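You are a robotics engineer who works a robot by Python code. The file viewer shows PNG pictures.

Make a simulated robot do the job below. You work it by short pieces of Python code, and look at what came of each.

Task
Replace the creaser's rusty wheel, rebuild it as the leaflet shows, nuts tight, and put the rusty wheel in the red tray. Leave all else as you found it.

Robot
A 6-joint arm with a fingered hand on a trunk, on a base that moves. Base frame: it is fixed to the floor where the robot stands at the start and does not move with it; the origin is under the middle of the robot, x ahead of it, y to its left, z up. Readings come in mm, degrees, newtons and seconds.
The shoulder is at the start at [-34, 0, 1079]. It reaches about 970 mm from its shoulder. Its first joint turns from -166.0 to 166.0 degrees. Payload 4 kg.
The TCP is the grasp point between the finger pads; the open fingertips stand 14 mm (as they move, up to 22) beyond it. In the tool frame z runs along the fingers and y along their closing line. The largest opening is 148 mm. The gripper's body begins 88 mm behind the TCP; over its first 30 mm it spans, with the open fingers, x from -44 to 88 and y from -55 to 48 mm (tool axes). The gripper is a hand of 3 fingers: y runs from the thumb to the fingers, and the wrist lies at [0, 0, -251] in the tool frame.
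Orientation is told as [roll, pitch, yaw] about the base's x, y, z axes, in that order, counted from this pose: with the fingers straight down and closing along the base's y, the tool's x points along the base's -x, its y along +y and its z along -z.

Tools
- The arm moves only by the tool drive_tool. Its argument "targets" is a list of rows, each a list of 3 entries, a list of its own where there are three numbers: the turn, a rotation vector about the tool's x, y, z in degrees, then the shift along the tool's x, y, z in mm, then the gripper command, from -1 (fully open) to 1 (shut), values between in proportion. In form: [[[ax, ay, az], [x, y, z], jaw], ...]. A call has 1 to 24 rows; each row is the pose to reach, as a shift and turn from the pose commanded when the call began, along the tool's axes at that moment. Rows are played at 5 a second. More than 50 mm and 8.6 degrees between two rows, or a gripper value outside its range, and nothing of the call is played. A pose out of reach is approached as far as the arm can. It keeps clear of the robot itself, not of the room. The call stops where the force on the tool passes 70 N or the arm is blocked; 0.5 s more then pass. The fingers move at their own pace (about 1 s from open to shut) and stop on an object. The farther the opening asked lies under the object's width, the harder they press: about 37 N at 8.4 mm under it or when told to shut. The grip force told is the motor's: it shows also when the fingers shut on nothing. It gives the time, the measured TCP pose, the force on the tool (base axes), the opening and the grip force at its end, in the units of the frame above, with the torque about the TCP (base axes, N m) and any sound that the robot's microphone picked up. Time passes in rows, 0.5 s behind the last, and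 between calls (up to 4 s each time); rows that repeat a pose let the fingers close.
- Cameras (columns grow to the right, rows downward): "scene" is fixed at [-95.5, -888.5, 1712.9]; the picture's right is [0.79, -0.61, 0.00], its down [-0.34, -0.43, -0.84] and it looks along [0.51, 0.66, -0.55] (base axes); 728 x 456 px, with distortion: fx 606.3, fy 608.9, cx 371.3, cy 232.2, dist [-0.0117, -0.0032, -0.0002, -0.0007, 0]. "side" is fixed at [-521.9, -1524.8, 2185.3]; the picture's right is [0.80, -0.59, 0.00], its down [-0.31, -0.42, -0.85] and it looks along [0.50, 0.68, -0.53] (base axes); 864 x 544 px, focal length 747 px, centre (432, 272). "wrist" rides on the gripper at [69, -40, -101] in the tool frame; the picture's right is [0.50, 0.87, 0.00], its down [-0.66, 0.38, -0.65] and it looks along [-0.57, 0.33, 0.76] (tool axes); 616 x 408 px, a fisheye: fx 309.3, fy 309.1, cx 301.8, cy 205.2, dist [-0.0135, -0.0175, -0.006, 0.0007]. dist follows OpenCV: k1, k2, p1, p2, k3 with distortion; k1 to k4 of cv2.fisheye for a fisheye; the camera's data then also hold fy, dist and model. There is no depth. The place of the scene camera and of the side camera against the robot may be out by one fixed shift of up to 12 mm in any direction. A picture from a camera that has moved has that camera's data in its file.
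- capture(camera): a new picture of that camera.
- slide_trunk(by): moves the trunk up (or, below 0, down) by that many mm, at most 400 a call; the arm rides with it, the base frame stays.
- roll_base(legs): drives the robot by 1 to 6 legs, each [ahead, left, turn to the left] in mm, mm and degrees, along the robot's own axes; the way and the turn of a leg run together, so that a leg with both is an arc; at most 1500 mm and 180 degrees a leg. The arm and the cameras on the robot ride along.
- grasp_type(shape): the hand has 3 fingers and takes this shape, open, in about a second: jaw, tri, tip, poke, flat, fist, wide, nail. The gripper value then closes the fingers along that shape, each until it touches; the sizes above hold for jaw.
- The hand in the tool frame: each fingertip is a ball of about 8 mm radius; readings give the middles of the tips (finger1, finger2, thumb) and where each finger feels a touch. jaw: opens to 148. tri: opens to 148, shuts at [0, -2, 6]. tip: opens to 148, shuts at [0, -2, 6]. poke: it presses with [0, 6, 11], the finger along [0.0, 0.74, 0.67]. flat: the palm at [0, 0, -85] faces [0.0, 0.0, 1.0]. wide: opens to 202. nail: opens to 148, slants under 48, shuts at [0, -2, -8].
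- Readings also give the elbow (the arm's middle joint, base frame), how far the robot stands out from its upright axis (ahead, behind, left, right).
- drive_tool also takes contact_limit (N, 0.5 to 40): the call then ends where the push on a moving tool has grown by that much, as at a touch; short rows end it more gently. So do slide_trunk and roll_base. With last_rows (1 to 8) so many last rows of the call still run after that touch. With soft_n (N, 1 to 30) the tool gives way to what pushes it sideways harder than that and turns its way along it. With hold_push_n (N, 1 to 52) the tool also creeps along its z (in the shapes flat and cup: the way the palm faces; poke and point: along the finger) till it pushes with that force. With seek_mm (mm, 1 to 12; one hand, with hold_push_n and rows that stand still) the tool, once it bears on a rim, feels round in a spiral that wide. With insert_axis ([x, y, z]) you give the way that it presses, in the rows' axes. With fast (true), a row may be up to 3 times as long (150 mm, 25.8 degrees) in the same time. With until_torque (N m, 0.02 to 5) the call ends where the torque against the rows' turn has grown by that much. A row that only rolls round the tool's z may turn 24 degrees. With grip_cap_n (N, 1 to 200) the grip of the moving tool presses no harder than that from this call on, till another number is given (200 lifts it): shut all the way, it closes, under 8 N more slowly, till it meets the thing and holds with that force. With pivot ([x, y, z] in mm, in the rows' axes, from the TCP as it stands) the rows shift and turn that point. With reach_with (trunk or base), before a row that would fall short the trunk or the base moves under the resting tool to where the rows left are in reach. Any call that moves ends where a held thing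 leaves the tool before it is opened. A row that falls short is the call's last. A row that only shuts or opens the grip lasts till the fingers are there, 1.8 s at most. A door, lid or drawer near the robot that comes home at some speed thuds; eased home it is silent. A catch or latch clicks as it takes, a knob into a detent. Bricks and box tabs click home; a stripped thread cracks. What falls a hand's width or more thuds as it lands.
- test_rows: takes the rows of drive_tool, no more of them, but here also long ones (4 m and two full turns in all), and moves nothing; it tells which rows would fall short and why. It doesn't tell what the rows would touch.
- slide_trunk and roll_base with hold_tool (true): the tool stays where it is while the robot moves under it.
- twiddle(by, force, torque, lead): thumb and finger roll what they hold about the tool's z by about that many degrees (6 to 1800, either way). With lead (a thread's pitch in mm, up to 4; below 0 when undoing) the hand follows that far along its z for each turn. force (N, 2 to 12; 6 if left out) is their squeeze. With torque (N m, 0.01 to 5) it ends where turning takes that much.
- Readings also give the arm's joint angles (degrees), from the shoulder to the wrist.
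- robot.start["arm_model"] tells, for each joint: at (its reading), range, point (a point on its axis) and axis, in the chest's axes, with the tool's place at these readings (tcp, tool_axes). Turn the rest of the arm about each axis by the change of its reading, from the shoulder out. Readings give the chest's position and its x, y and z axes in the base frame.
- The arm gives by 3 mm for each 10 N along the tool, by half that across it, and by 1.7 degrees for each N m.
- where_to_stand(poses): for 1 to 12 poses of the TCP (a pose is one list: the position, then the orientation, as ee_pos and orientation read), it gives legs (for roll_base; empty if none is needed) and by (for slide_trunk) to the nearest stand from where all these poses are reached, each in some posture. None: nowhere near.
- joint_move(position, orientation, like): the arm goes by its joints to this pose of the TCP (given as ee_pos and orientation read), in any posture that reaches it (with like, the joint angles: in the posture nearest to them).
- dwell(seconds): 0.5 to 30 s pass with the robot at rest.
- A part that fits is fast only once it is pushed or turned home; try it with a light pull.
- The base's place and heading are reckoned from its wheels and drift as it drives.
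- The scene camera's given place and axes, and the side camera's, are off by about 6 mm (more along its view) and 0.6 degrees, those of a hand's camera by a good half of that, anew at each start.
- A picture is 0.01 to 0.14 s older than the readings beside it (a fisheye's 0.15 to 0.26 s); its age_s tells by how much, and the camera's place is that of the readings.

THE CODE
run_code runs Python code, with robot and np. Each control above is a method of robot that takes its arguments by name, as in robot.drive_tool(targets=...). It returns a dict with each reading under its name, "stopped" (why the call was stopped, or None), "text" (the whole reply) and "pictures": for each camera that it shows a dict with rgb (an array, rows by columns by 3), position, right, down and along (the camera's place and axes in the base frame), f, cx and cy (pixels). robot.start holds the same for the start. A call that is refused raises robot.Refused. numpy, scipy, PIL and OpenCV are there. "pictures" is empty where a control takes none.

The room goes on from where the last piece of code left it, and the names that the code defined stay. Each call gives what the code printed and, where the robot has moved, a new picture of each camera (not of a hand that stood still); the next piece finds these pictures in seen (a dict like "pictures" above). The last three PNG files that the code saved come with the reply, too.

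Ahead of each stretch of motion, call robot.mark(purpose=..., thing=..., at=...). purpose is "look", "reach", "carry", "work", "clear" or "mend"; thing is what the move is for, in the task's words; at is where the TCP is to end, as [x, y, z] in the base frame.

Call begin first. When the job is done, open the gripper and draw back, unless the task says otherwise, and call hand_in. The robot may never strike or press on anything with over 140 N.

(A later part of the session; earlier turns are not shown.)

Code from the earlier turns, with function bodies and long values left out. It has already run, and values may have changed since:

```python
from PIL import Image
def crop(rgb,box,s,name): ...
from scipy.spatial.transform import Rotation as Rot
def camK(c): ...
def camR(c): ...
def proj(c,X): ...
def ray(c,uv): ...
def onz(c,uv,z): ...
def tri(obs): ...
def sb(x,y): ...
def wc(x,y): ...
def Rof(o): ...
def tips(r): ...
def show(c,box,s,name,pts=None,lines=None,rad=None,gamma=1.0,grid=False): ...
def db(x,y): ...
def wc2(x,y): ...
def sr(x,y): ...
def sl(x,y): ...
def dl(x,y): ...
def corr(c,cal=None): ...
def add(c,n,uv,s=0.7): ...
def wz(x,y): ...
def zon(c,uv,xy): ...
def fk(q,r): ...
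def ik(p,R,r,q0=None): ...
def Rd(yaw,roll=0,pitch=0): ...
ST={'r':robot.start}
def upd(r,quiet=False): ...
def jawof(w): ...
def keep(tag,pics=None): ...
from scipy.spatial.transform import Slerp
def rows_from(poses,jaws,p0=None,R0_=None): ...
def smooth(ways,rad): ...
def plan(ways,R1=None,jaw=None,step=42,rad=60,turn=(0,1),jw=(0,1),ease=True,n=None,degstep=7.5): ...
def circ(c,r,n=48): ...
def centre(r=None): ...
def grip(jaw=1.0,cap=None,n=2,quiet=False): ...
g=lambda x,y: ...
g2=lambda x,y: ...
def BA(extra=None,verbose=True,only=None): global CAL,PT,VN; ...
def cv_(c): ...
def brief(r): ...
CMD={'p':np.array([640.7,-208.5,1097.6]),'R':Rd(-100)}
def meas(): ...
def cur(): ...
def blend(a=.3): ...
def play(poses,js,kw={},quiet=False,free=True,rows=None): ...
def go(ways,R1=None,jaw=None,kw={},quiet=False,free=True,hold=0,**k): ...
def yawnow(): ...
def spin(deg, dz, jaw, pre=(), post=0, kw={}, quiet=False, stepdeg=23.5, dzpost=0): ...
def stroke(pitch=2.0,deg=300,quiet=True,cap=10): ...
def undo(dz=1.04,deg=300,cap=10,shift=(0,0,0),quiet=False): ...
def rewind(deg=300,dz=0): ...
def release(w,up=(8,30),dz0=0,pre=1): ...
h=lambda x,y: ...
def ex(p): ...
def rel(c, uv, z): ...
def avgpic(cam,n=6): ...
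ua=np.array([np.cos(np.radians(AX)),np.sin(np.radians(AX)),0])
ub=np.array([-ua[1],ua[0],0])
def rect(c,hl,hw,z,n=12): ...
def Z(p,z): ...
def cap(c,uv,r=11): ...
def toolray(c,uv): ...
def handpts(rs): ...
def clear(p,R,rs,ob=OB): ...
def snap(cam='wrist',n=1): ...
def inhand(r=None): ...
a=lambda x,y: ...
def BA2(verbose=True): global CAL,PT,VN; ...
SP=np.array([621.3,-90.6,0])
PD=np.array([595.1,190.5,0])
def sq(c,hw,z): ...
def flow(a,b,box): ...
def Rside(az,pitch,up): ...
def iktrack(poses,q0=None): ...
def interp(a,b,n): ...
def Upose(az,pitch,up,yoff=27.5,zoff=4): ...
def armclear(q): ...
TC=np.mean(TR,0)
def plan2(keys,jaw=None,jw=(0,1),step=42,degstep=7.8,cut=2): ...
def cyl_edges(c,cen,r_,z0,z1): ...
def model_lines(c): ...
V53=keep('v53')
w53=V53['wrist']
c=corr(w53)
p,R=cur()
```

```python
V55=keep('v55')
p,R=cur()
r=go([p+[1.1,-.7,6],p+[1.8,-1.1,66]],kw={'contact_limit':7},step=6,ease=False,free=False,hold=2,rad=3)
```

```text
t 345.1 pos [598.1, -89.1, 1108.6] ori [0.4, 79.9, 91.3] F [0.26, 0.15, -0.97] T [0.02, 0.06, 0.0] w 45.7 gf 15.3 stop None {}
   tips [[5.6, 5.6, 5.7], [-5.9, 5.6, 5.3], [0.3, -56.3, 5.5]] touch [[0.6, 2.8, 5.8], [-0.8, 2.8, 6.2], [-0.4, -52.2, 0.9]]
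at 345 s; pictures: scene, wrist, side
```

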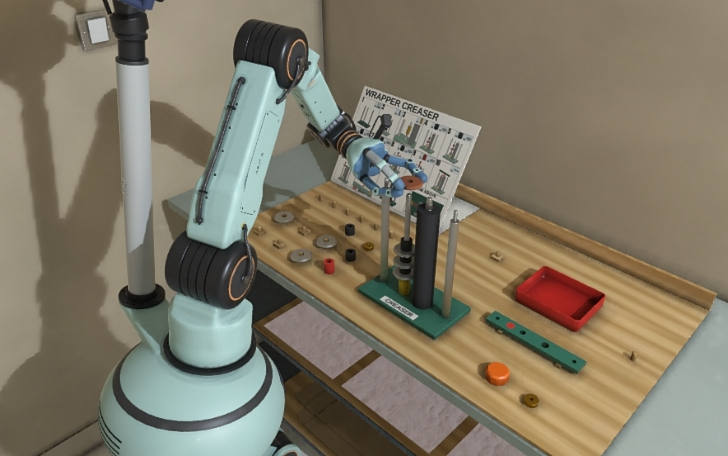

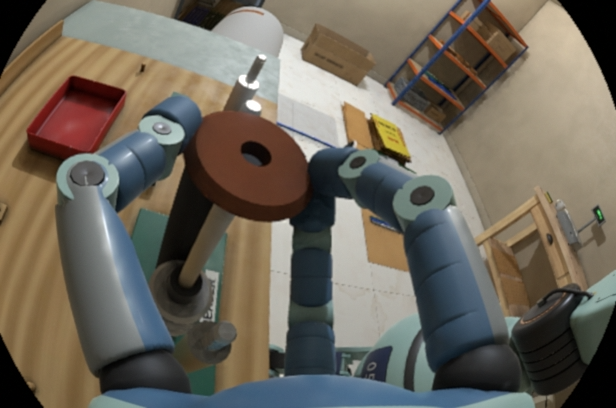

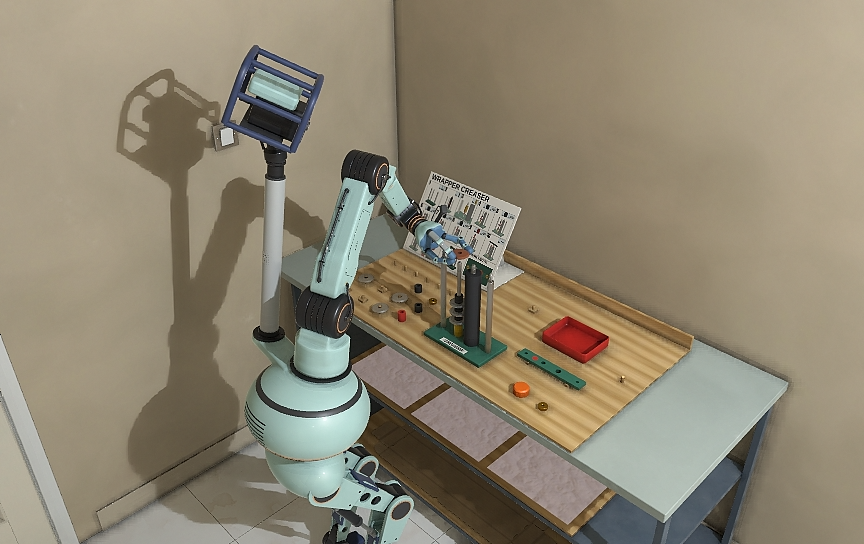

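```python
V56=keep('v56');H=cur()
Rf=Rside(8,62,-1);wct=Z(TC+ua*10-ub*10,838.5);F=(wct-Rf@np.array([0,-25,3]),Rf);print(F[0])
sl_=Slerp([0,1],Rot.from_matrix([H[1],Rf]))
keys=[((604,-98,1190),sl_(.22).as_matrix()),((790,-310,1180),sl_(.85).as_matrix()),(F[0]+[0,0,150],Rf),(F[0]+[0,0,32],Rf)]
poses,js=plan2(keys,step=44,degstep=8.2);print(len(poses));Q=iktrack(poses)
cl=[(armclear(q[:7]),min(v[0] for v in clear(p,R,[9,9,57]).values())) for (p,R),q in zip(poses,Q)];print(cl,Q.min(0),Q.max(0))
if len(poses)<=24:
    t=robot.test_rows(targets=rows_from(poses,js))['text'];print(t)
    if 'every row' in t and min(c[0] for c in cl)>25: r=play(poses,js);print(r['joint angles'])
```

```text
[ 896.  -303.7  841.1]
22
[(38, 18.2), (57, 21.9), (80, 35.2), (99, 50.8), (114, 65.6), (132, 68.7), (149, 73.4), (159, 84.6), (164, 87.5), (173, 94.3), (177, 105.9), (178, 118.3), (178, 124.0), (177, 131.6), (171, 141.7), (163, 153.5), (157, 160.3), (144, 165.6), (116, 173.8), (88, 178.0), (65, 178.0), (54, 178.0)] [ -30.5    8.5    0.    63.9  -61.8   34.8 -142.5    0. ] [  24.5   47.2    0.   109.5   31.3  103.9 -123.5    0. ]
every row is in reach
fingertips at the last pose, as now bent (base frame): [[895.0, -299.0, 865.0], [903.0, -297.0, 870.0], [908.0, -359.0, 868.0]]
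t 349.9 pos [895.0, -304.0, 871.0] ori [-0.1, -28.2, 8.1] F [-0.5, 0.1, -1.4] T [0.01, -0.03, 0.01] w 44.7 gf 14.8 stop None {}
   tips [[5.3, 6.7, 5.6], [-4.0, 7.1, 6.0], [0.0, -55.2, 4.6]] touch [[0.1, 4.1, 7.8], [0.4, 4.2, 5.9], [-0.1, -51.2, 1.9]]
[23.4, 47.2, 0.0, 68.8, 32.0, 34.2, -143.4]
at 350 s; pictures: scene, wrist, side
```

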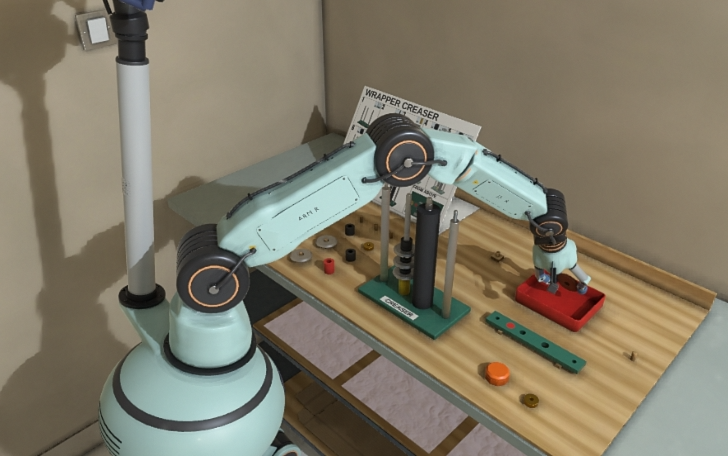

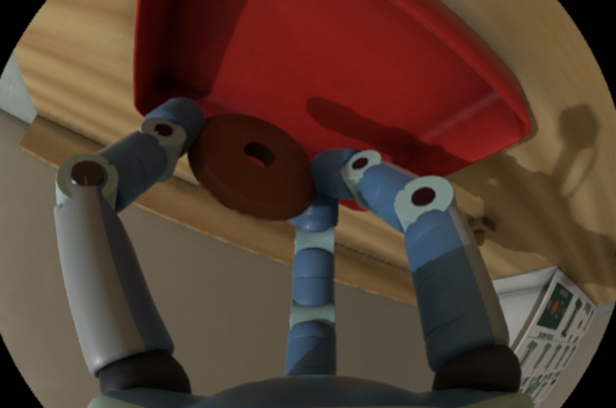

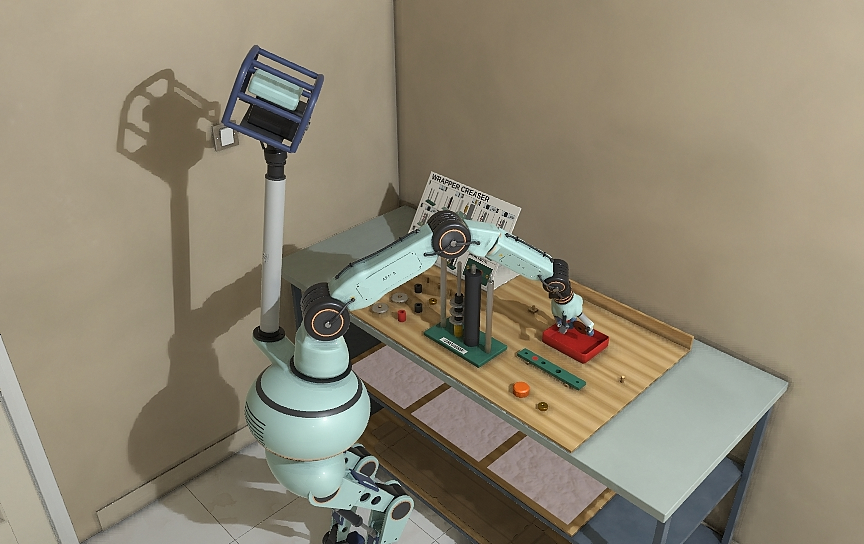

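```python
V57=keep('v57')
p,R=cur()
r=go([Z(p,837)],kw={'contact_limit':2.5},step=3.5,ease=False)
```

```text
t 352.8 pos [895.9, -304.7, 840.0] ori [-0.2, -28.2, 8.2] F [-0.4, -0.1, 0.6] T [-0.01, 0.0, -0.02] w 43.9 gf 14.6 stop stopped in row 11: the force on the tool changed by as much as was asked; the commanded pose now lies on the row's line, as far along as the tool got {}
   tips [[5.2, 7.8, 6.0], [-4.0, 7.1, 6.0], [0.2, -54.4, 5.3]] touch [[1.1, 3.5, 7.0], [0.6, 4.0, 6.3], [0.5, -50.4, 2.7]]
at 353 s; pictures: scene, wrist, side
```

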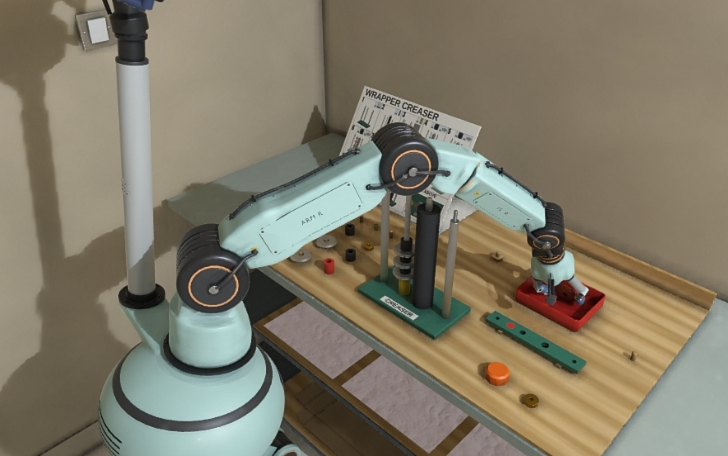

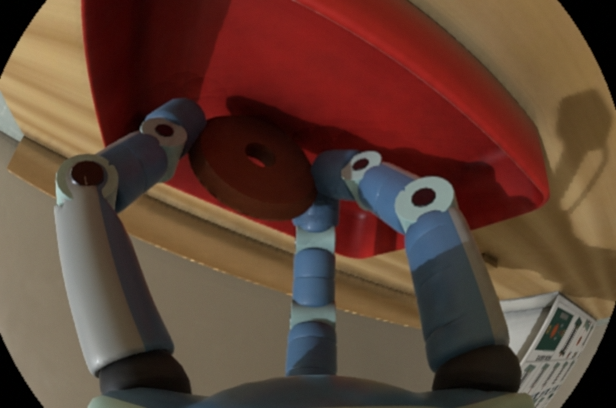

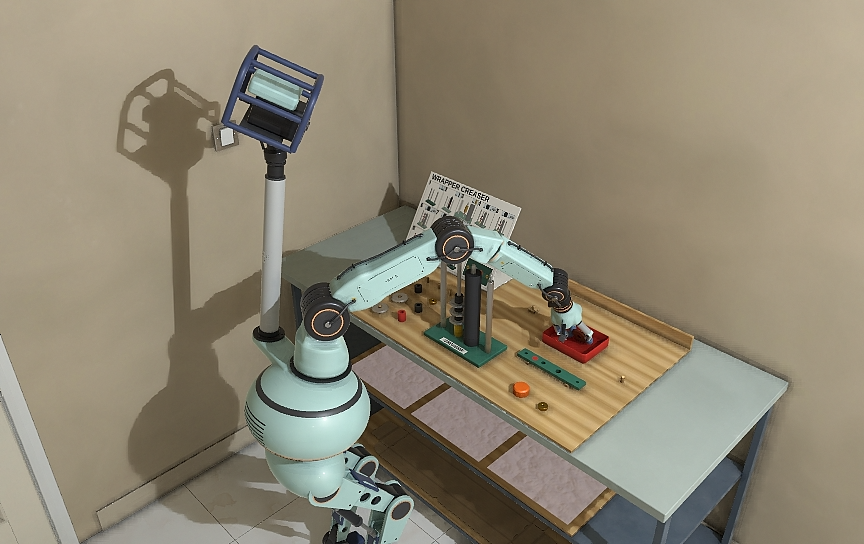

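```python
V58=keep('v58')
robot.mark(purpose='clear',thing="rusty wheel",at=[890,-304,925])
p,R=cur();j=jawof(98)
r=play([(p+[dx,0,z],R) for dx,z in ((0,3),(0,12),(0,28),(-2,52),(-6,85))],[j]*5)
```

```text
t 354.2 pos [889.9, -304.6, 925.0] ori [-0.2, -28.2, 8.2] F [0.0, -0.1, -0.6] T [0.0, 0.01, -0.01] w 102.7 gf 0.0 stop None {}
   tips [[48.9, 29.7, 5.9], [-49.4, 29.2, 6.3], [-0.5, -67.3, 5.6]] touch None
at 354 s; pictures: scene, wrist, side
```

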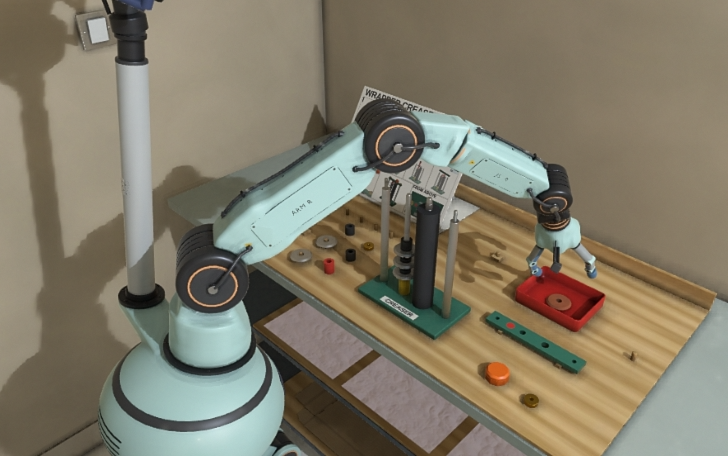

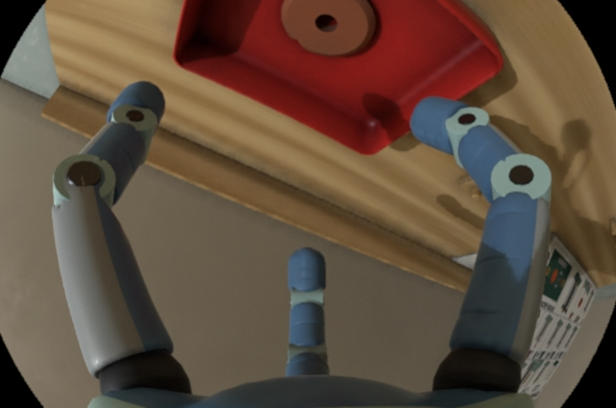

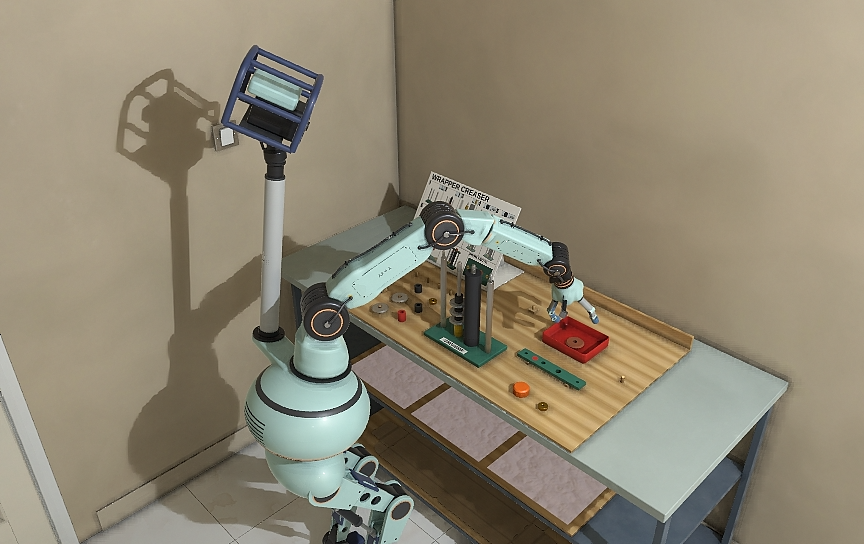

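```python
V59=keep('v59');PN=PD+ub*167.4+[.2,.4,0];print(PN)
robot.mark(purpose='reach',thing="new wheel",at=[566,356,826])
p,R=cur();Rn=Rd(-31.5);sl_=Slerp([0,1],Rot.from_matrix([R,Rn]));G=PN-ua*3
keys=[((820,-290,1190),sl_(.35).as_matrix()),((640,130,1190),sl_(.9).as_matrix()),(Z(G,1030),Rn),(Z(G,900),Rn)]
poses,js=plan2(keys,jaw=jawof(70),jw=(.2,.7),step=48,degstep=8.2);print(len(poses));Q=iktrack(poses)
cl=[(armclear(q[:7]),min(v[0] for v in clear(p,R,[57]*3).values())) for (p,R),q in zip(poses,Q)];print(cl)
if len(poses)<=24 and min(min(c) for c in cl)>25:
    r=play(poses,js,quiet=True);r=go([Z(G,848)],Rn,step=20,hold=3)
```

```text
[569.3 356.3   0. ]
24
[(98, 163.1), (126, 152.5), (147, 140.9), (158, 131.3), (167, 121.5), (178, 119.7), (186, 117.1), (192, 109.8), (194, 113.3), (196, 106.9), (193, 98.7), (188, 99.8), (189, 83.9), (196, 87.8), (208, 109.8), (224, 141.7), (243, 178.8), (261, 212.9), (282, 246.5), (297, 277.1), (290, 304.4), (283, 317.1), (274, 317.1), (270, 317.1)]
t 360.8 pos [567.0, 356.3, 848.0] ori [-0.1, 0.0, -31.4] F [-0.14, 0.18, -0.13] T [-0.01, -0.01, 0.01] w 70.1 gf 0.1 stop None {}
   tips [[37.0, 21.7, 5.4], [-36.6, 22.6, 6.5], [0.2, -42.9, 6.1]] touch None
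at 361 s; pictures: scene, wrist, side
```

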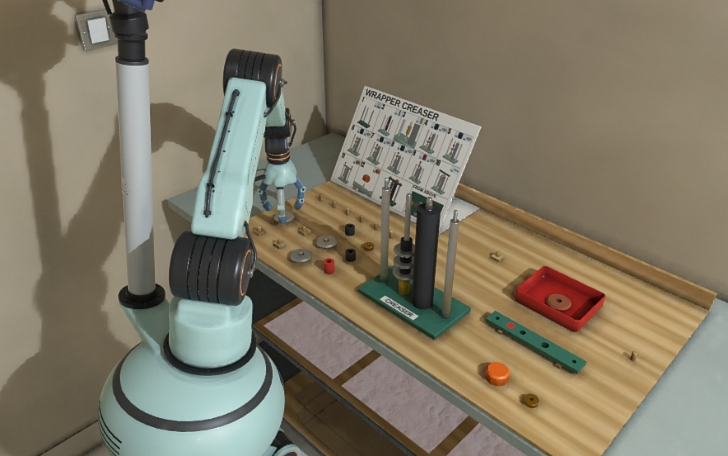

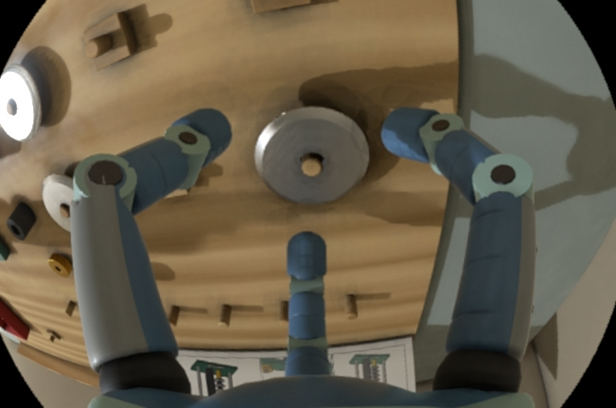

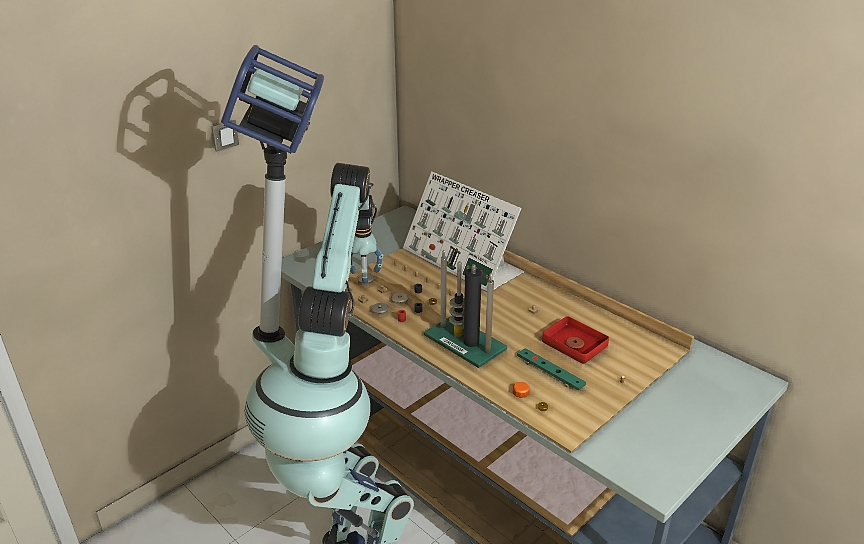

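```python
print(cur(), meas())
```

```text
(array([566.5, 356. , 848. ]), array([[-0.9,  0.5, -0. ],
       [ 0.5,  0.9, -0. ],
       [-0. , -0. , -1. ]])) (array([567. , 356.3, 848. ]), array([[-0.9,  0.5, -0. ],
       [ 0.5,  0.9, -0. ],
       [ 0. , -0. , -1. ]]))
at 361 s; pictures: none, as the robot has not moved
```

```python
c=snap('wrist',3)
cc=corr(c)
print(c['r']['ee_pos'])
for z in (815,818,821,824,827,830):
    print(z,onz(cc,(312,163),z),onz(cc,(311.5,166),z))
show(cc,(210,70,410,260),4.5,'a.png',lines=[circ([569.3,356.3,824.5],27.5),circ([569.3,356.3,824.5],6.5)],grid=True)
Image.fromarray(c['rgb']).resize((1232,816)).save('b.png')
for k in ['B1','W5_1','A1','W6_1','RED1','BAR1','BAR0','NUTL1','NUTR1','KNOB1','KNOB0']:
    v=globals().get(k)
    try:
        print(k, v[0][0], v[1] if len(v)>1 else '')
    except Exception as e: print(k,type(v),v)
```

```text
[567.0, 356.3, 848.0]
815 [573.8 358.5 815. ] [575.7 358.2 815. ]
818 [571.9 358.4 818. ] [573.7 358.2 818. ]
821 [570.  358.4 821. ] [571.7 358.1 821. ]
824 [568.  358.3 824. ] [569.7 358.1 824. ]
827 [566.1 358.2 827. ] [567.8 358.  827. ]
830 [564.2 358.2 830. ] [565.8 357.9 830. ]
B1 [675.1 200.1 831.9] [675.9 197.8 826. ]
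W5_1 [593.8 189.7 826.4] [595.6 190.7 821.1]
A1 [606.8 105.  827.6] [610.9 104.7 822.4]
W6_1 [507.6 177.3 826.1] [512.5 177.7 820.7]
RED1 [535.   94.9 831.5] [539.6  94.5 825.1]
BAR1 [ 753.3 -367.8  827.8] {'stopped': "stopped in row 8: the force on the tool changed by as much as was asked; the commanded pose now lies on the row's line, as far along as the tool got", 'text': "clock: 218.9\nee_pos: [753.7, -366.8, 827.8]\norientation: [0.0, 0.0, -81.2]\nforce: [1.0, 0.2, -0.9]\ntorque: [0.01, 0.02, 0.0]\ngrip_width: 35.2\ngrip_force: 22.2\nshape: jaw\nfingertips: [[3.4, 5.1, 4.5], [-6.1, 5.2, 2.1], [-0.1, -40.8, 4.8]]\ntouch: [-, -, [0.0, -36.8, 5.2]]\njoint angles: [28.1, 48.2, 0.0, 69.6, 5.4, 53.9, -39.4]\nelbow: [494.1, -215.0, 1254.8]\njoints allow a turn about the tool's z of: [210.0, -130.0]\ntrunk travel left (down, up): [-232.0, 85.0]\nrobot x, y, heading: [223.5, -75.3, 0.4]\nstands out: [586.0, 300.0, 369.0, 351.0]\nchest position: [162.0, -75.4, 1084.4]\nchest axes: [[0.9862, 0.0061, -0.1653], [-0.0061, 1.0, 0.0], [0.1653, 0.001, 0.9862]]\nstopped in row 8: the force on the tool changed by as much as was asked; the commanded pose now lies on the row's line, as far along as the tool got", 'clock': 218.9, 'ee_pos': [753.7, -366.8, 827.8], 'orientation': [0.0, 0.0, -81.2], 'force': [1.0, 0.2, -0.9], 'torque': [0.01, 0.02, 0.0], 'grip_width': 35.2, 'grip_force': 22.2, 'shape': 'jaw', 'fingertips': [[3.4, 5.1, 4.5], [-6.1, 5.2, 2.1], [-0.1, -40.8, 4.8]], 'touch': [None, None, [0.0, -36.8, 5.2]], 'joint angles': [28.1, 48.2, 0.0, 69.6, 5.4, 53.9, -39.4], 'elbow': [494.1, -215.0, 1254.8], "joints allow a turn about the tool's z of": [210.0, -130.0], 'trunk travel left (down, up)': [-232.0, 85.0], 'robot x, y, heading': [223.5, -75.3, 0.4], 'stands out': [586.0, 300.0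, 369.0, 351.0], 'chest position': [162.0, -75.4, 1084.4], 'chest axes': [[0.9862, 0.0061, -0.1653], [-0.0061, 1.0, 0.0], [0.1653, 0.001, 0.9862]], 'stopped in row 8': "the force on the tool changed by as much as was asked; the commanded pose now lies on the row's line, as far along as the tool got", 'pictures': {}}
BAR0 [ 641.5 -112.9 1082.8] {'stopped': None, 'text': "clock: 209.5\nee_pos: [642.7, -111.2, 1082.3]\norientation: [0.0, -0.1, -81.1]\nforce: [1.7, 0.6, 0.7]\nmean force: [0.39, 0.19, -0.03]\ntorque: [0.03, -0.02, -0.05]\ngrip_width: 35.9\ngrip_force: 22.1\nshape: jaw\nfingertips: [[4.0, 6.3, 5.0], [-7.0, 6.1, 3.1], [0.0, -40.4, 5.6]]\ntouch: [[1.2, 2.3, 3.7], [-3.9, 3.1, 3.9], [-0.5, -36.1, 4.8]]\njoint angles: [5.6, 3.4, 0.0, 100.5, 0.9, 66.6, -14.4]\nelbow: [311.9, -80.3, 1435.6]\njoints allow a turn about the tool's z of: [180.0, -150.0]\ntrunk travel left (down, up): [-232.0, 85.0]\nrobot x, y, heading: [223.5, -75.3, 0.4]\nstands out: [467.0, 300.0, 369.0, 260.0]\nchest position: [162.2, -75.3, 1084.5]\nchest axes: [[0.9862, 0.006, -0.1655], [-0.0062, 1.0, -0.0001], [0.1655, 0.0011, 0.9862]]", 'clock': 209.5, 'ee_pos': [642.7, -111.2, 1082.3], 'orientation': [0.0, -0.1, -81.1], 'force': [1.7, 0.6, 0.7], 'mean force': [0.39, 0.19, -0.03], 'torque': [0.03, -0.02, -0.05], 'grip_width': 35.9, 'grip_force': 22.1, 'shape': 'jaw', 'fingertips': [[4.0, 6.3, 5.0], [-7.0, 6.1, 3.1], [0.0, -40.4, 5.6]], 'touch': [[1.2, 2.3, 3.7], [-3.9, 3.1, 3.9], [-0.5, -36.1, 4.8]], 'joint angles': [5.6, 3.4, 0.0, 100.5, 0.9, 66.6, -14.4], 'elbow': [311.9, -80.3, 1435.6], "joints allow a turn about the tool's z of": [180.0, -150.0], 'trunk travel left (down, up)': [-232.0, 85.0], 'robot x, y, heading': [223.5, -75.3, 0.4], 'stands out': [467.0, 300.0, 369.0, 260.0], 'chest position':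 [162.2, -75.3, 1084.5], 'chest axes': [[0.9862, 0.006, -0.1655], [-0.0062, 1.0, -0.0001], [0.1655, 0.0011, 0.9862]], 'pictures': {}}
NUTL1 [674.7 114.9 823.1] [677.4 113.6 817.8]
NUTR1 [ 614.7 -475.   824.6] [ 613.4 -472.9  819.3]
KNOB1 610.4 [[-0.9  0.5  0. ]
 [ 0.5  0.9  0. ]
 [-0.   0.  -1. ]]
KNOB0 629.6 [[-0.9  0.5  0. ]
 [ 0.5  0.9  0. ]
 [-0.   0.  -1. ]]
at 361 s; pictures: a.png, b.png
```

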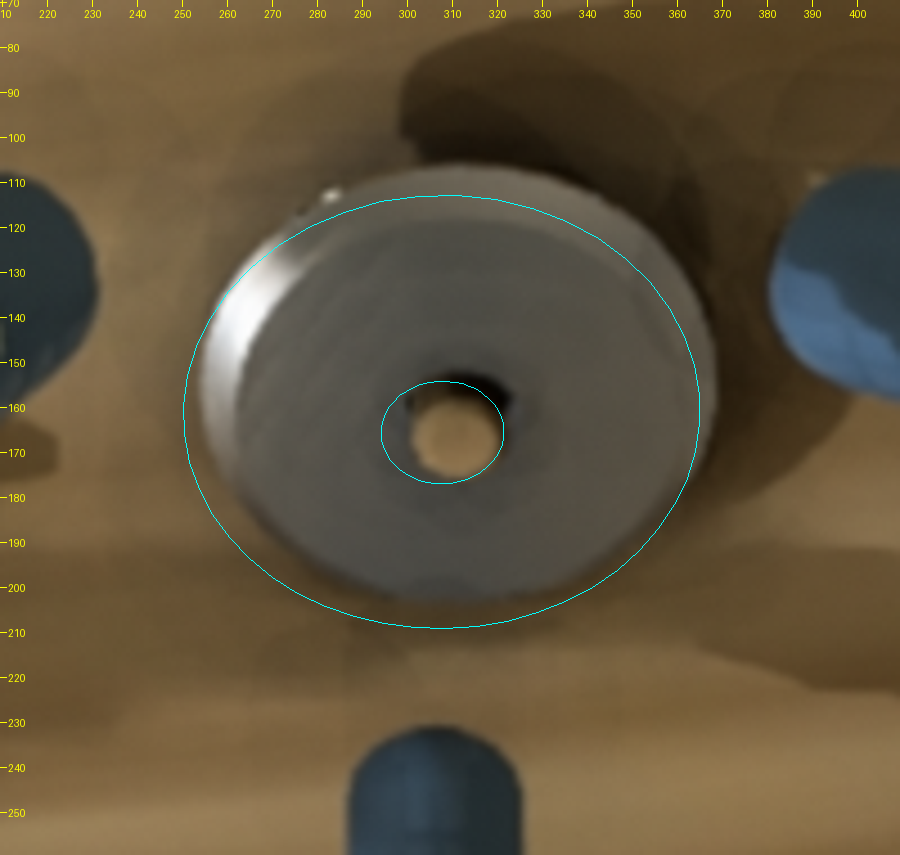

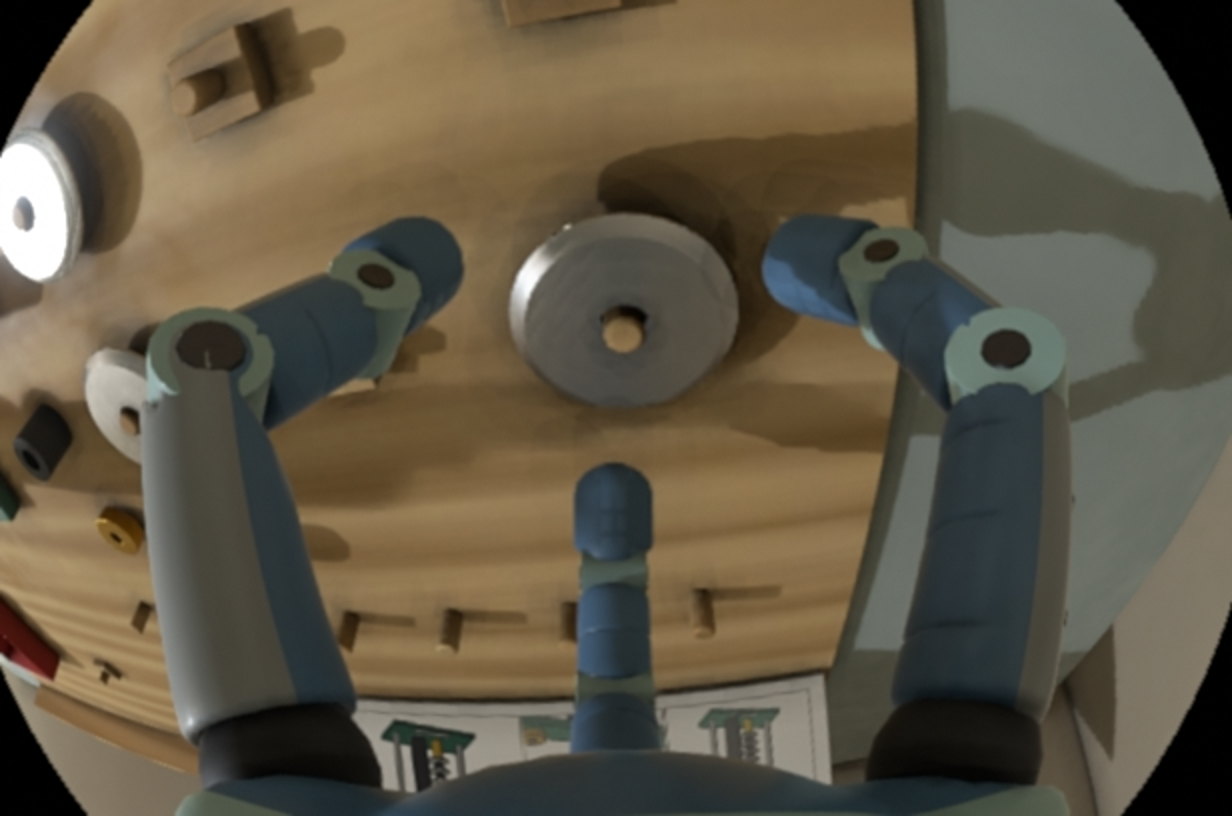

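```python
W=np.array([568.0,358.3])
show(cc,(210,70,410,260),4.5,'a.png',lines=[circ([*W,820.5],27.5),circ([*W,824.5],23.5),circ([*W,824.5],6.5),circ([*W,826.5],4.5)],grid=True)
print(tips(ST['r']), centre())
```

```text
[[546.7 394.1 842.6]
 [610.  356.5 841.5]
 [544.5 319.8 842. ]] (array([567.1, 356.3, 842. ]), np.float64(42.93667679296278))
at 361 s; pictures: a.png
```

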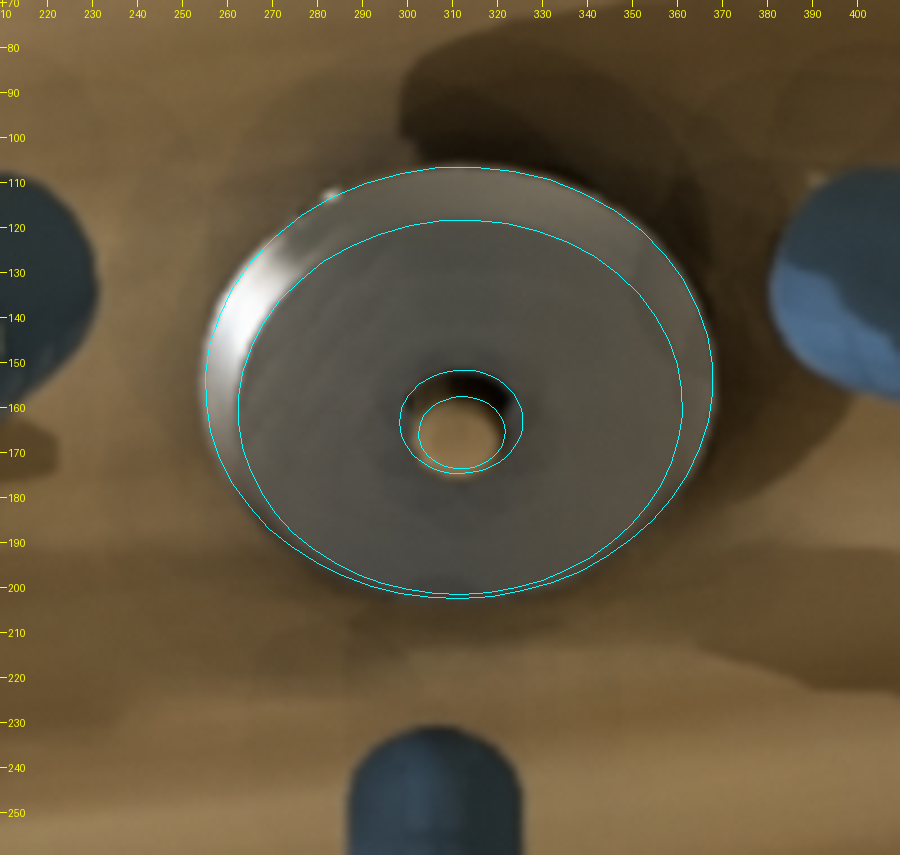

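```python
robot.mark(purpose="reach",thing="new wheel",at=[564.8,357.7,826.6])
r=go([[564.8,357.7,838],[564.8,357.7,826.6]],Rd(-31.5),step=9,rad=5,hold=1)
r=grip(1.0,12,n=3)
print(inhand(), r['touch'])
NEW0=(cur(),centre()[0],r)
```

```text
t 361.8 pos [565.8, 356.8, 827.1] ori [-0.1, 0.0, -31.4] F [0.5, -0.4, 0.0] T [0.01, 0.01, 0.02] w 70.1 gf 0.1 stop None {}
   tips [[37.0, 21.7, 5.4], [-36.6, 22.6, 6.5], [0.2, -42.9, 6.1]] touch None
t 363.5 pos [565.8, 356.6, 826.6] ori [-0.1, 0.0, -31.4] F [0.11, 0.28, 0.14] T [0.0, 0.01, 0.04] w 49.4 gf 12.4 stop None {}
   tips [[26.2, 14.8, 5.5], [-31.6, 16.7, 5.3], [0.1, -30.1, 5.1]] touch [[21.9, 11.5, 5.9], [-26.9, 16.1, 5.1], [-0.2, -23.5, 5.2]]
   centre (array([569.4, 356.5, 821.3]), np.float64(32.09504532674033))
[-3.2  1.8  5.3] [[21.9, 11.5, 5.9], [-26.9, 16.1, 5.1], [-0.2, -23.5, 5.2]]
at 364 s; pictures: scene, wrist, side
```

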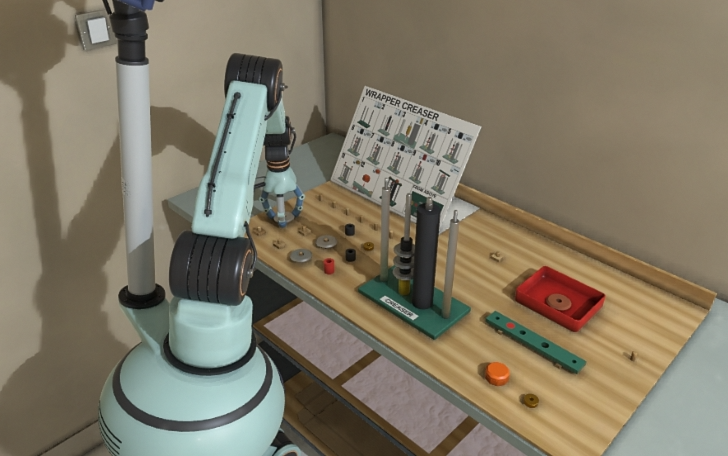

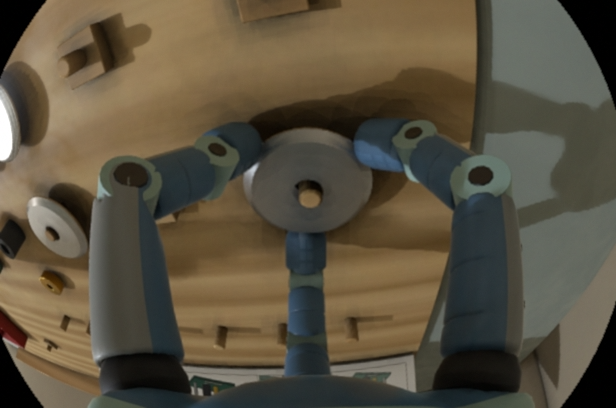

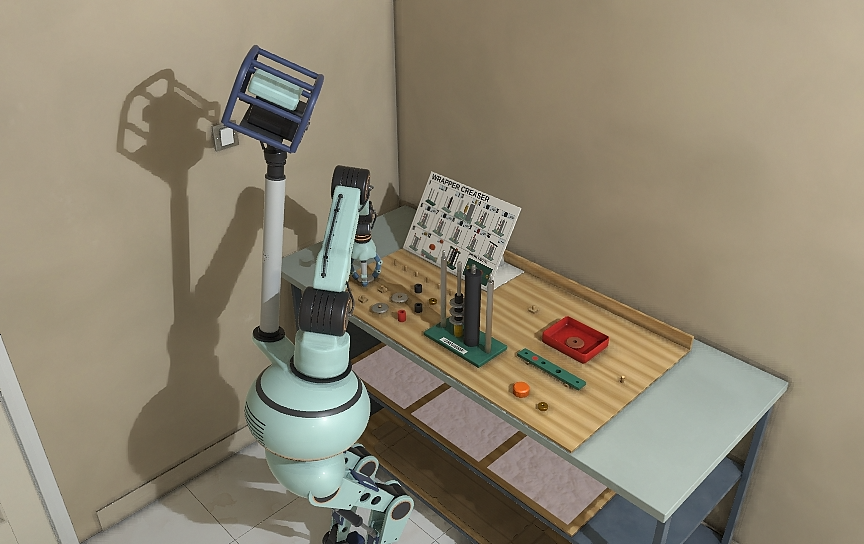

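```python
for k in list(globals()):
    v=globals()[k]
    if k[-1]=='0' and isinstance(v,tuple) and len(v)>=2:
        try:
            rr=[x for x in v if isinstance(x,dict) and 'fingertips' in x]
            p=v[0][0] if isinstance(v[0],tuple) else v[0]
            if rr: 
                R_=Rof(rr[0]['orientation']);print(k,p,rr[0]['ee_pos'],'inhand',inhand(rr[0]),'cmd centre',p+R_@inhand(rr[0]),'meas centre',centre(rr[0])[0])
        except Exception as e: print(k,e)
p,R=cur()
off=R@np.r_[inhand()[:2],0];print(off)
T=np.r_[SP[:2]-off[:2],1104]
robot.mark(purpose="carry",thing="new wheel",at=[float(T[0]),float(T[1]),999.0])
poses1,js1=plan([Z(p,846)],None,None,step=8,ease=False)
CMDs=cur();CMD['p']=Z(p,846)
poses2,js2=plan([Z(p,900),[590,170,1135],Z(T,1142),T],Rd(-31.5),None,step=44,rad=70)
CMD['p']=CMDs[0]
print(len(poses1),len(poses2))
for q,_ in poses2: print(q, clear(q,R,[36]*3))
```

```text
BAR0 [ 641.5 -112.9 1082.8] [642.7, -111.2, 1082.3] inhand [ -1.1 -16.8   4.6] cmd centre [ 625.1 -116.5 1078.2] meas centre [ 626.3 -114.9 1077.7]
RED0 [ 617.9  -89.3 1062. ] [617.4, -89.9, 1061.8] inhand [-3.5  2.8  5. ] cmd centre [ 622.4  -89.  1057. ] meas centre [ 621.9  -89.6 1056.8]
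W6_0 [ 617.4  -91.3 1040.5] [618.2, -92.2, 1039.5] inhand [-3.1  2.4  5.4] cmd centre [ 621.2  -90.9 1035.1] meas centre [ 622.   -91.8 1034.1]
A0 [ 617.9  -91.1 1027.5] [618.2, -90.7, 1026.5] inhand [-2.6  2.2  6. ] cmd centre [ 621.3  -90.6 1021.5] meas centre [ 621.6  -90.2 1020.5]
W5_0 [ 617.9  -91.1 1011.3] [619.6, -90.4, 1009.3] inhand [-0.3  0.9  5.2] cmd centre [ 618.6  -90.4 1006.1] meas centre [ 620.3  -89.7 1004.1]
B0 [ 617.   -91.1 1000.8] [619.2, -92.4, 999.5] inhand [-2.2  0.   6.2] cmd centre [618.9 -92.2 994.6] meas centre [621.1 -93.5 993.3]
NEW0 [565.1 357.4 826.8] [565.8, 356.6, 826.6] inhand [-3.2  1.8  5.3] cmd centre [568.7 357.3 821.4] meas centre [569.4 356.5 821.3]
[ 3.6 -0.1 -0. ]
3 16
[565.1 357.4 863.5] {'roller': (425.8, 2), 'shaft': (470.2, 3), 'postL': (323.1, 2), 'studL': (358.9, 3), 'postR': (506.4, 2), 'studR': (535.8, 2), 'spindle': (388.4, 2), 'low': (367.4, 2)}
[566.1 350.3 897.4] {'roller': (418.6, 2), 'shaft': (453.1, 2), 'postL': (315.9, 2), 'studL': (343.9, 3), 'postR': (499.2, 2), 'studR': (519.6, 2), 'spindle': (381.2, 2), 'low': (360.2, 2)}
[568.9 328.5 935.1] {'roller': (396.7, 2), 'shaft': (422.8, 2), 'postL': (294.1, 2), 'studL': (311.8, 2), 'postR': (477.3, 2), 'studR': (490.2, 2), 'spindle': (359.4, 2), 'low': (339.8, 2)}
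[572.5 301.9 969.6] {'roller': (370.0, 2), 'shaft': (390.4, 2), 'postL': (267.4, 2), 'studL': (277.6, 2), 'postR': (450.5, 2), 'studR': (458.5, 2), 'spindle': (332.6, 2), 'low': (318.4, 2)}
[ 576.1  274.7 1003.7] {'roller': (342.7, 2), 'shaft': (359.8, 2), 'postL': (240.2, 2), 'studL': (245.7, 2), 'postR': (423.2, 2), 'studR': (428.3, 2), 'spindle': (305.4, 2), 'low': (300.9, 2)}
[ 579.7  247.6 1037.8] {'roller': (315.6, 2), 'shaft': (331.9, 2), 'postL': (213.3, 2), 'studL': (217.5, 2), 'postR': (396.0, 2), 'studR': (400.4, 2), 'spindle': (278.1, 2), 'low': (288.3, 2)}
[ 583.3  220.4 1071.8] {'roller': (291.6, 2), 'shaft': (305.4, 2), 'postL': (190.9, 2), 'studL': (191.6, 2), 'postR': (371.2, 2), 'studR': (373.7, 2), 'spindle': (253.0, 2), 'low': (274.9, 2)}
[ 587.1  190.8 1103.7] {'roller': (269.5, 2), 'shaft': (279.9, 2), 'postL': (173.2, 2), 'studL': (169.3, 2), 'postR': (347.2, 2), 'studR': (347.5, 2), 'spindle': (230.4, 2), 'low': (264.6, 2)}
[ 591.5  153.8 1126.1] {'roller': (242.1, 2), 'shaft': (249.3, 2), 'postL': (145.6, 2), 'studL': (143.5, 2), 'postR': (317.1, 2), 'studR': (315.4, 2), 'spindle': (203.3, 2), 'low': (249.1, 2)}
[ 596.2  111.6 1136.2] {'roller': (206.6, 2), 'shaft': (213.3, 2), 'postL': (111.7, 2), 'studL': (106.4, 2), 'postR': (281.0, 2), 'studR': (277.7, 2), 'spindle': (167.5, 2), 'low': (227.5, 2)}
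[ 600.8   68.2 1137.7] {'roller': (166.1, 2), 'shaft': (174.5, 2), 'postL': (78.7, 2), 'studL': (68.5, 2), 'postR': (242.3, 2), 'studR': (237.5, 2), 'spindle': (127.2, 2), 'low': (204.5, 2)}
[ 605.4   24.7 1138.9] {'roller': (127.4, 2), 'shaft': (133.5, 2), 'postL': (58.2, 2), 'studL': (40.5, 2), 'postR': (201.2, 2), 'studR': (198.6, 2), 'spindle': (89.7, 2), 'low': (188.0, 2)}
[ 610.   -18.7 1140.1] {'roller': (92.6, 2), 'shaft': (93.9, 2), 'postL': (58.2, 2), 'studL': (39.7, 2), 'postR': (161.0, 2), 'studR': (158.2, 2), 'spindle': (59.6, 2), 'low': (180.1, 2)}
[ 614.6  -62.1 1138.3] {'roller': (64.4, 2), 'shaft': (57.5, 2), 'postL': (53.1, 0), 'studL': (31.7, 0), 'postR': (121.7, 2), 'studR': (116.9, 2), 'spindle': (45.5, 2), 'low': (176.8, 2)}
[ 617.6  -90.2 1121.5] {'roller': (39.6, 2), 'shaft': (29.5, 2), 'postL': (41.4, 0), 'studL': (26.2, 0), 'postR': (90.0, 2), 'studR': (86.2, 2), 'spindle': (34.3, 1), 'low': (160.1, 1)}
[ 617.7  -90.5 1104. ] {'roller': (23.4, 2), 'shaft': (22.6, 2), 'postL': (26.9, 0), 'studL': (18.5, 0), 'postR': (83.0, 2), 'studR': (82.0, 2), 'spindle': (22.4, 1), 'low': (142.6, 1)}
at 364 s; pictures: none, as the robot has not moved
```

```python
def chain(*segs):
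    # segs: (ways,R,jaw,dict) planned one after the other from the present command
    sv=(CMD['p'].copy(),CMD['R'].copy(),ST['jaw']);P=[];J=[]
    try:
        for ways,R_,jaw,k in segs:
            ps,js=plan(ways,R_,jaw,**k);P+=ps;J+=list(js);CMD['p'],CMD['R']=np.array(ps[-1][0]),ps[-1][1];ST['jaw']=js[-1]
    finally:
        CMD['p'],CMD['R'],ST['jaw']=sv
    return P,J
P,J=chain(([Z(p,846)],None,None,dict(step=8,ease=False)),([Z(p,900),[590,170,1135],Z(T,1145),T],Rd(-31.5),None,dict(step=44,rad=60)))
P+= [P[-1]]*2;J+=[J[-1]]*2
print(len(P))
r=play(P,J)
print(inhand(),centre())
c=snap('wrist',3);cc=corr(c)
show(cc,(210,70,410,260),4.5,'a.png',lines=[circ([*SP[:2],1081.6],3.75)],grid=True)
```

```text
22
t 368.0 pos [619.0, -90.2, 1103.3] ori [-0.1, 0.1, -31.4] F [0.42, -0.04, -1.63] T [-0.01, -0.01, 0.02] w 49.4 gf 11.6 stop None {}
   tips [[26.2, 14.8, 5.5], [-31.6, 16.7, 5.3], [-0.9, -28.5, 5.0]] touch [[22.3, 11.7, 5.5], [-26.4, 15.2, 5.7], [0.3, -24.4, 7.3]]
[-3.1  3.   5.3] (array([ 623.2,  -89.3, 1098. ]), np.float64(31.596796049054742))
at 368 s; pictures: scene, wrist, side, a.png
```

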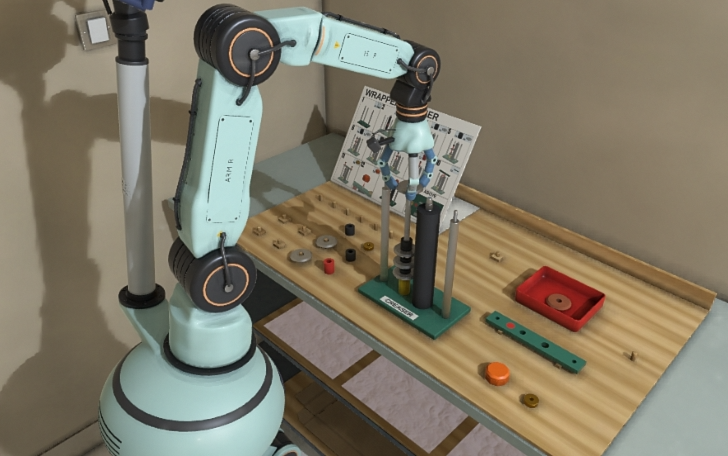

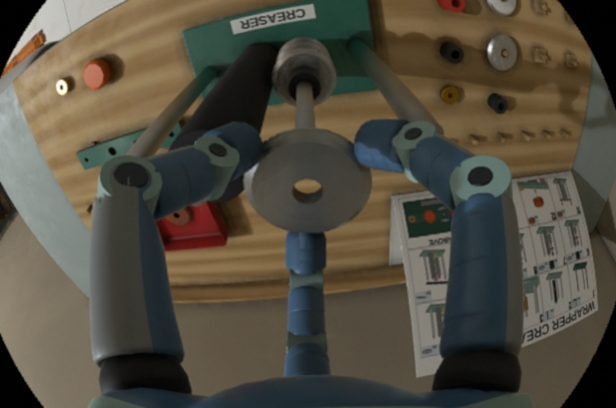

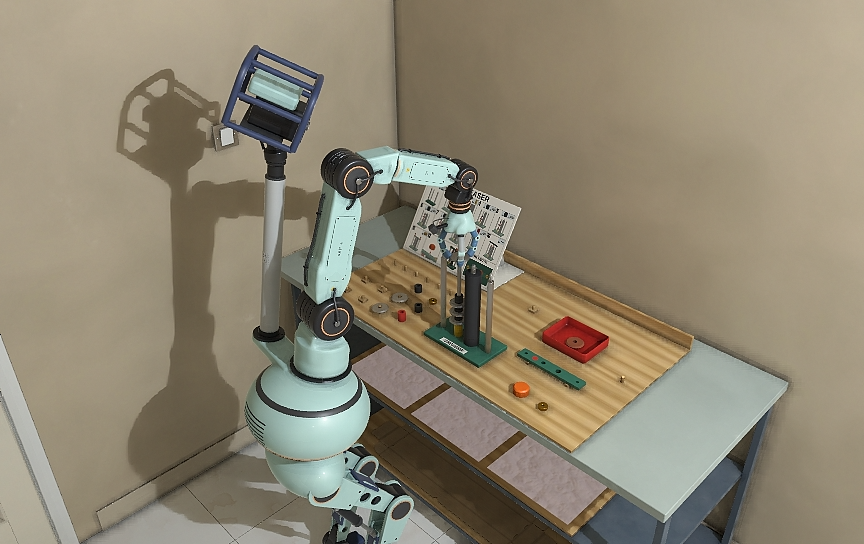

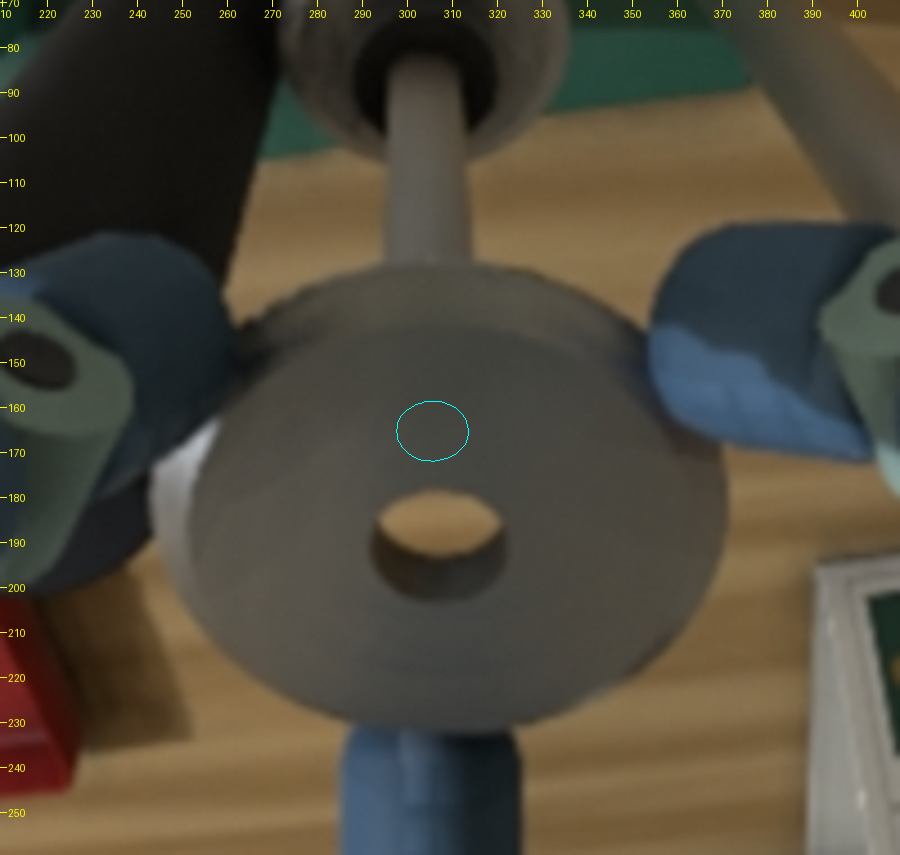

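```python
p,R=meas()
for dz in(-1,-2,-3): print(dz,onz(cc,(307,190.5),p[2]+dz))
print(cur()[0],p)
for W in [np.array([621.0,-89.9])]:
    show(cc,(210,70,410,260),4.5,'a.png',lines=[circ([*W,p[2]-6],27.5),circ([*W,p[2]-2],23.5),circ([*W,p[2]-2],6.5),circ([*W,p[2]-10.5],6.5),circ([*SP[:2],968.5],6),circ([*SP[:2],968.5],12.5),circ([*SP[:2],1030],6)],grid=True)
```

```text
-1 [ 620.2  -90.2 1102.3]
-2 [ 621.   -90.2 1101.3]
-3 [ 621.8  -90.2 1100.3]
[ 618.1  -90.4 1103.8] [ 619.   -90.2 1103.3]
at 368 s; pictures: a.png
```

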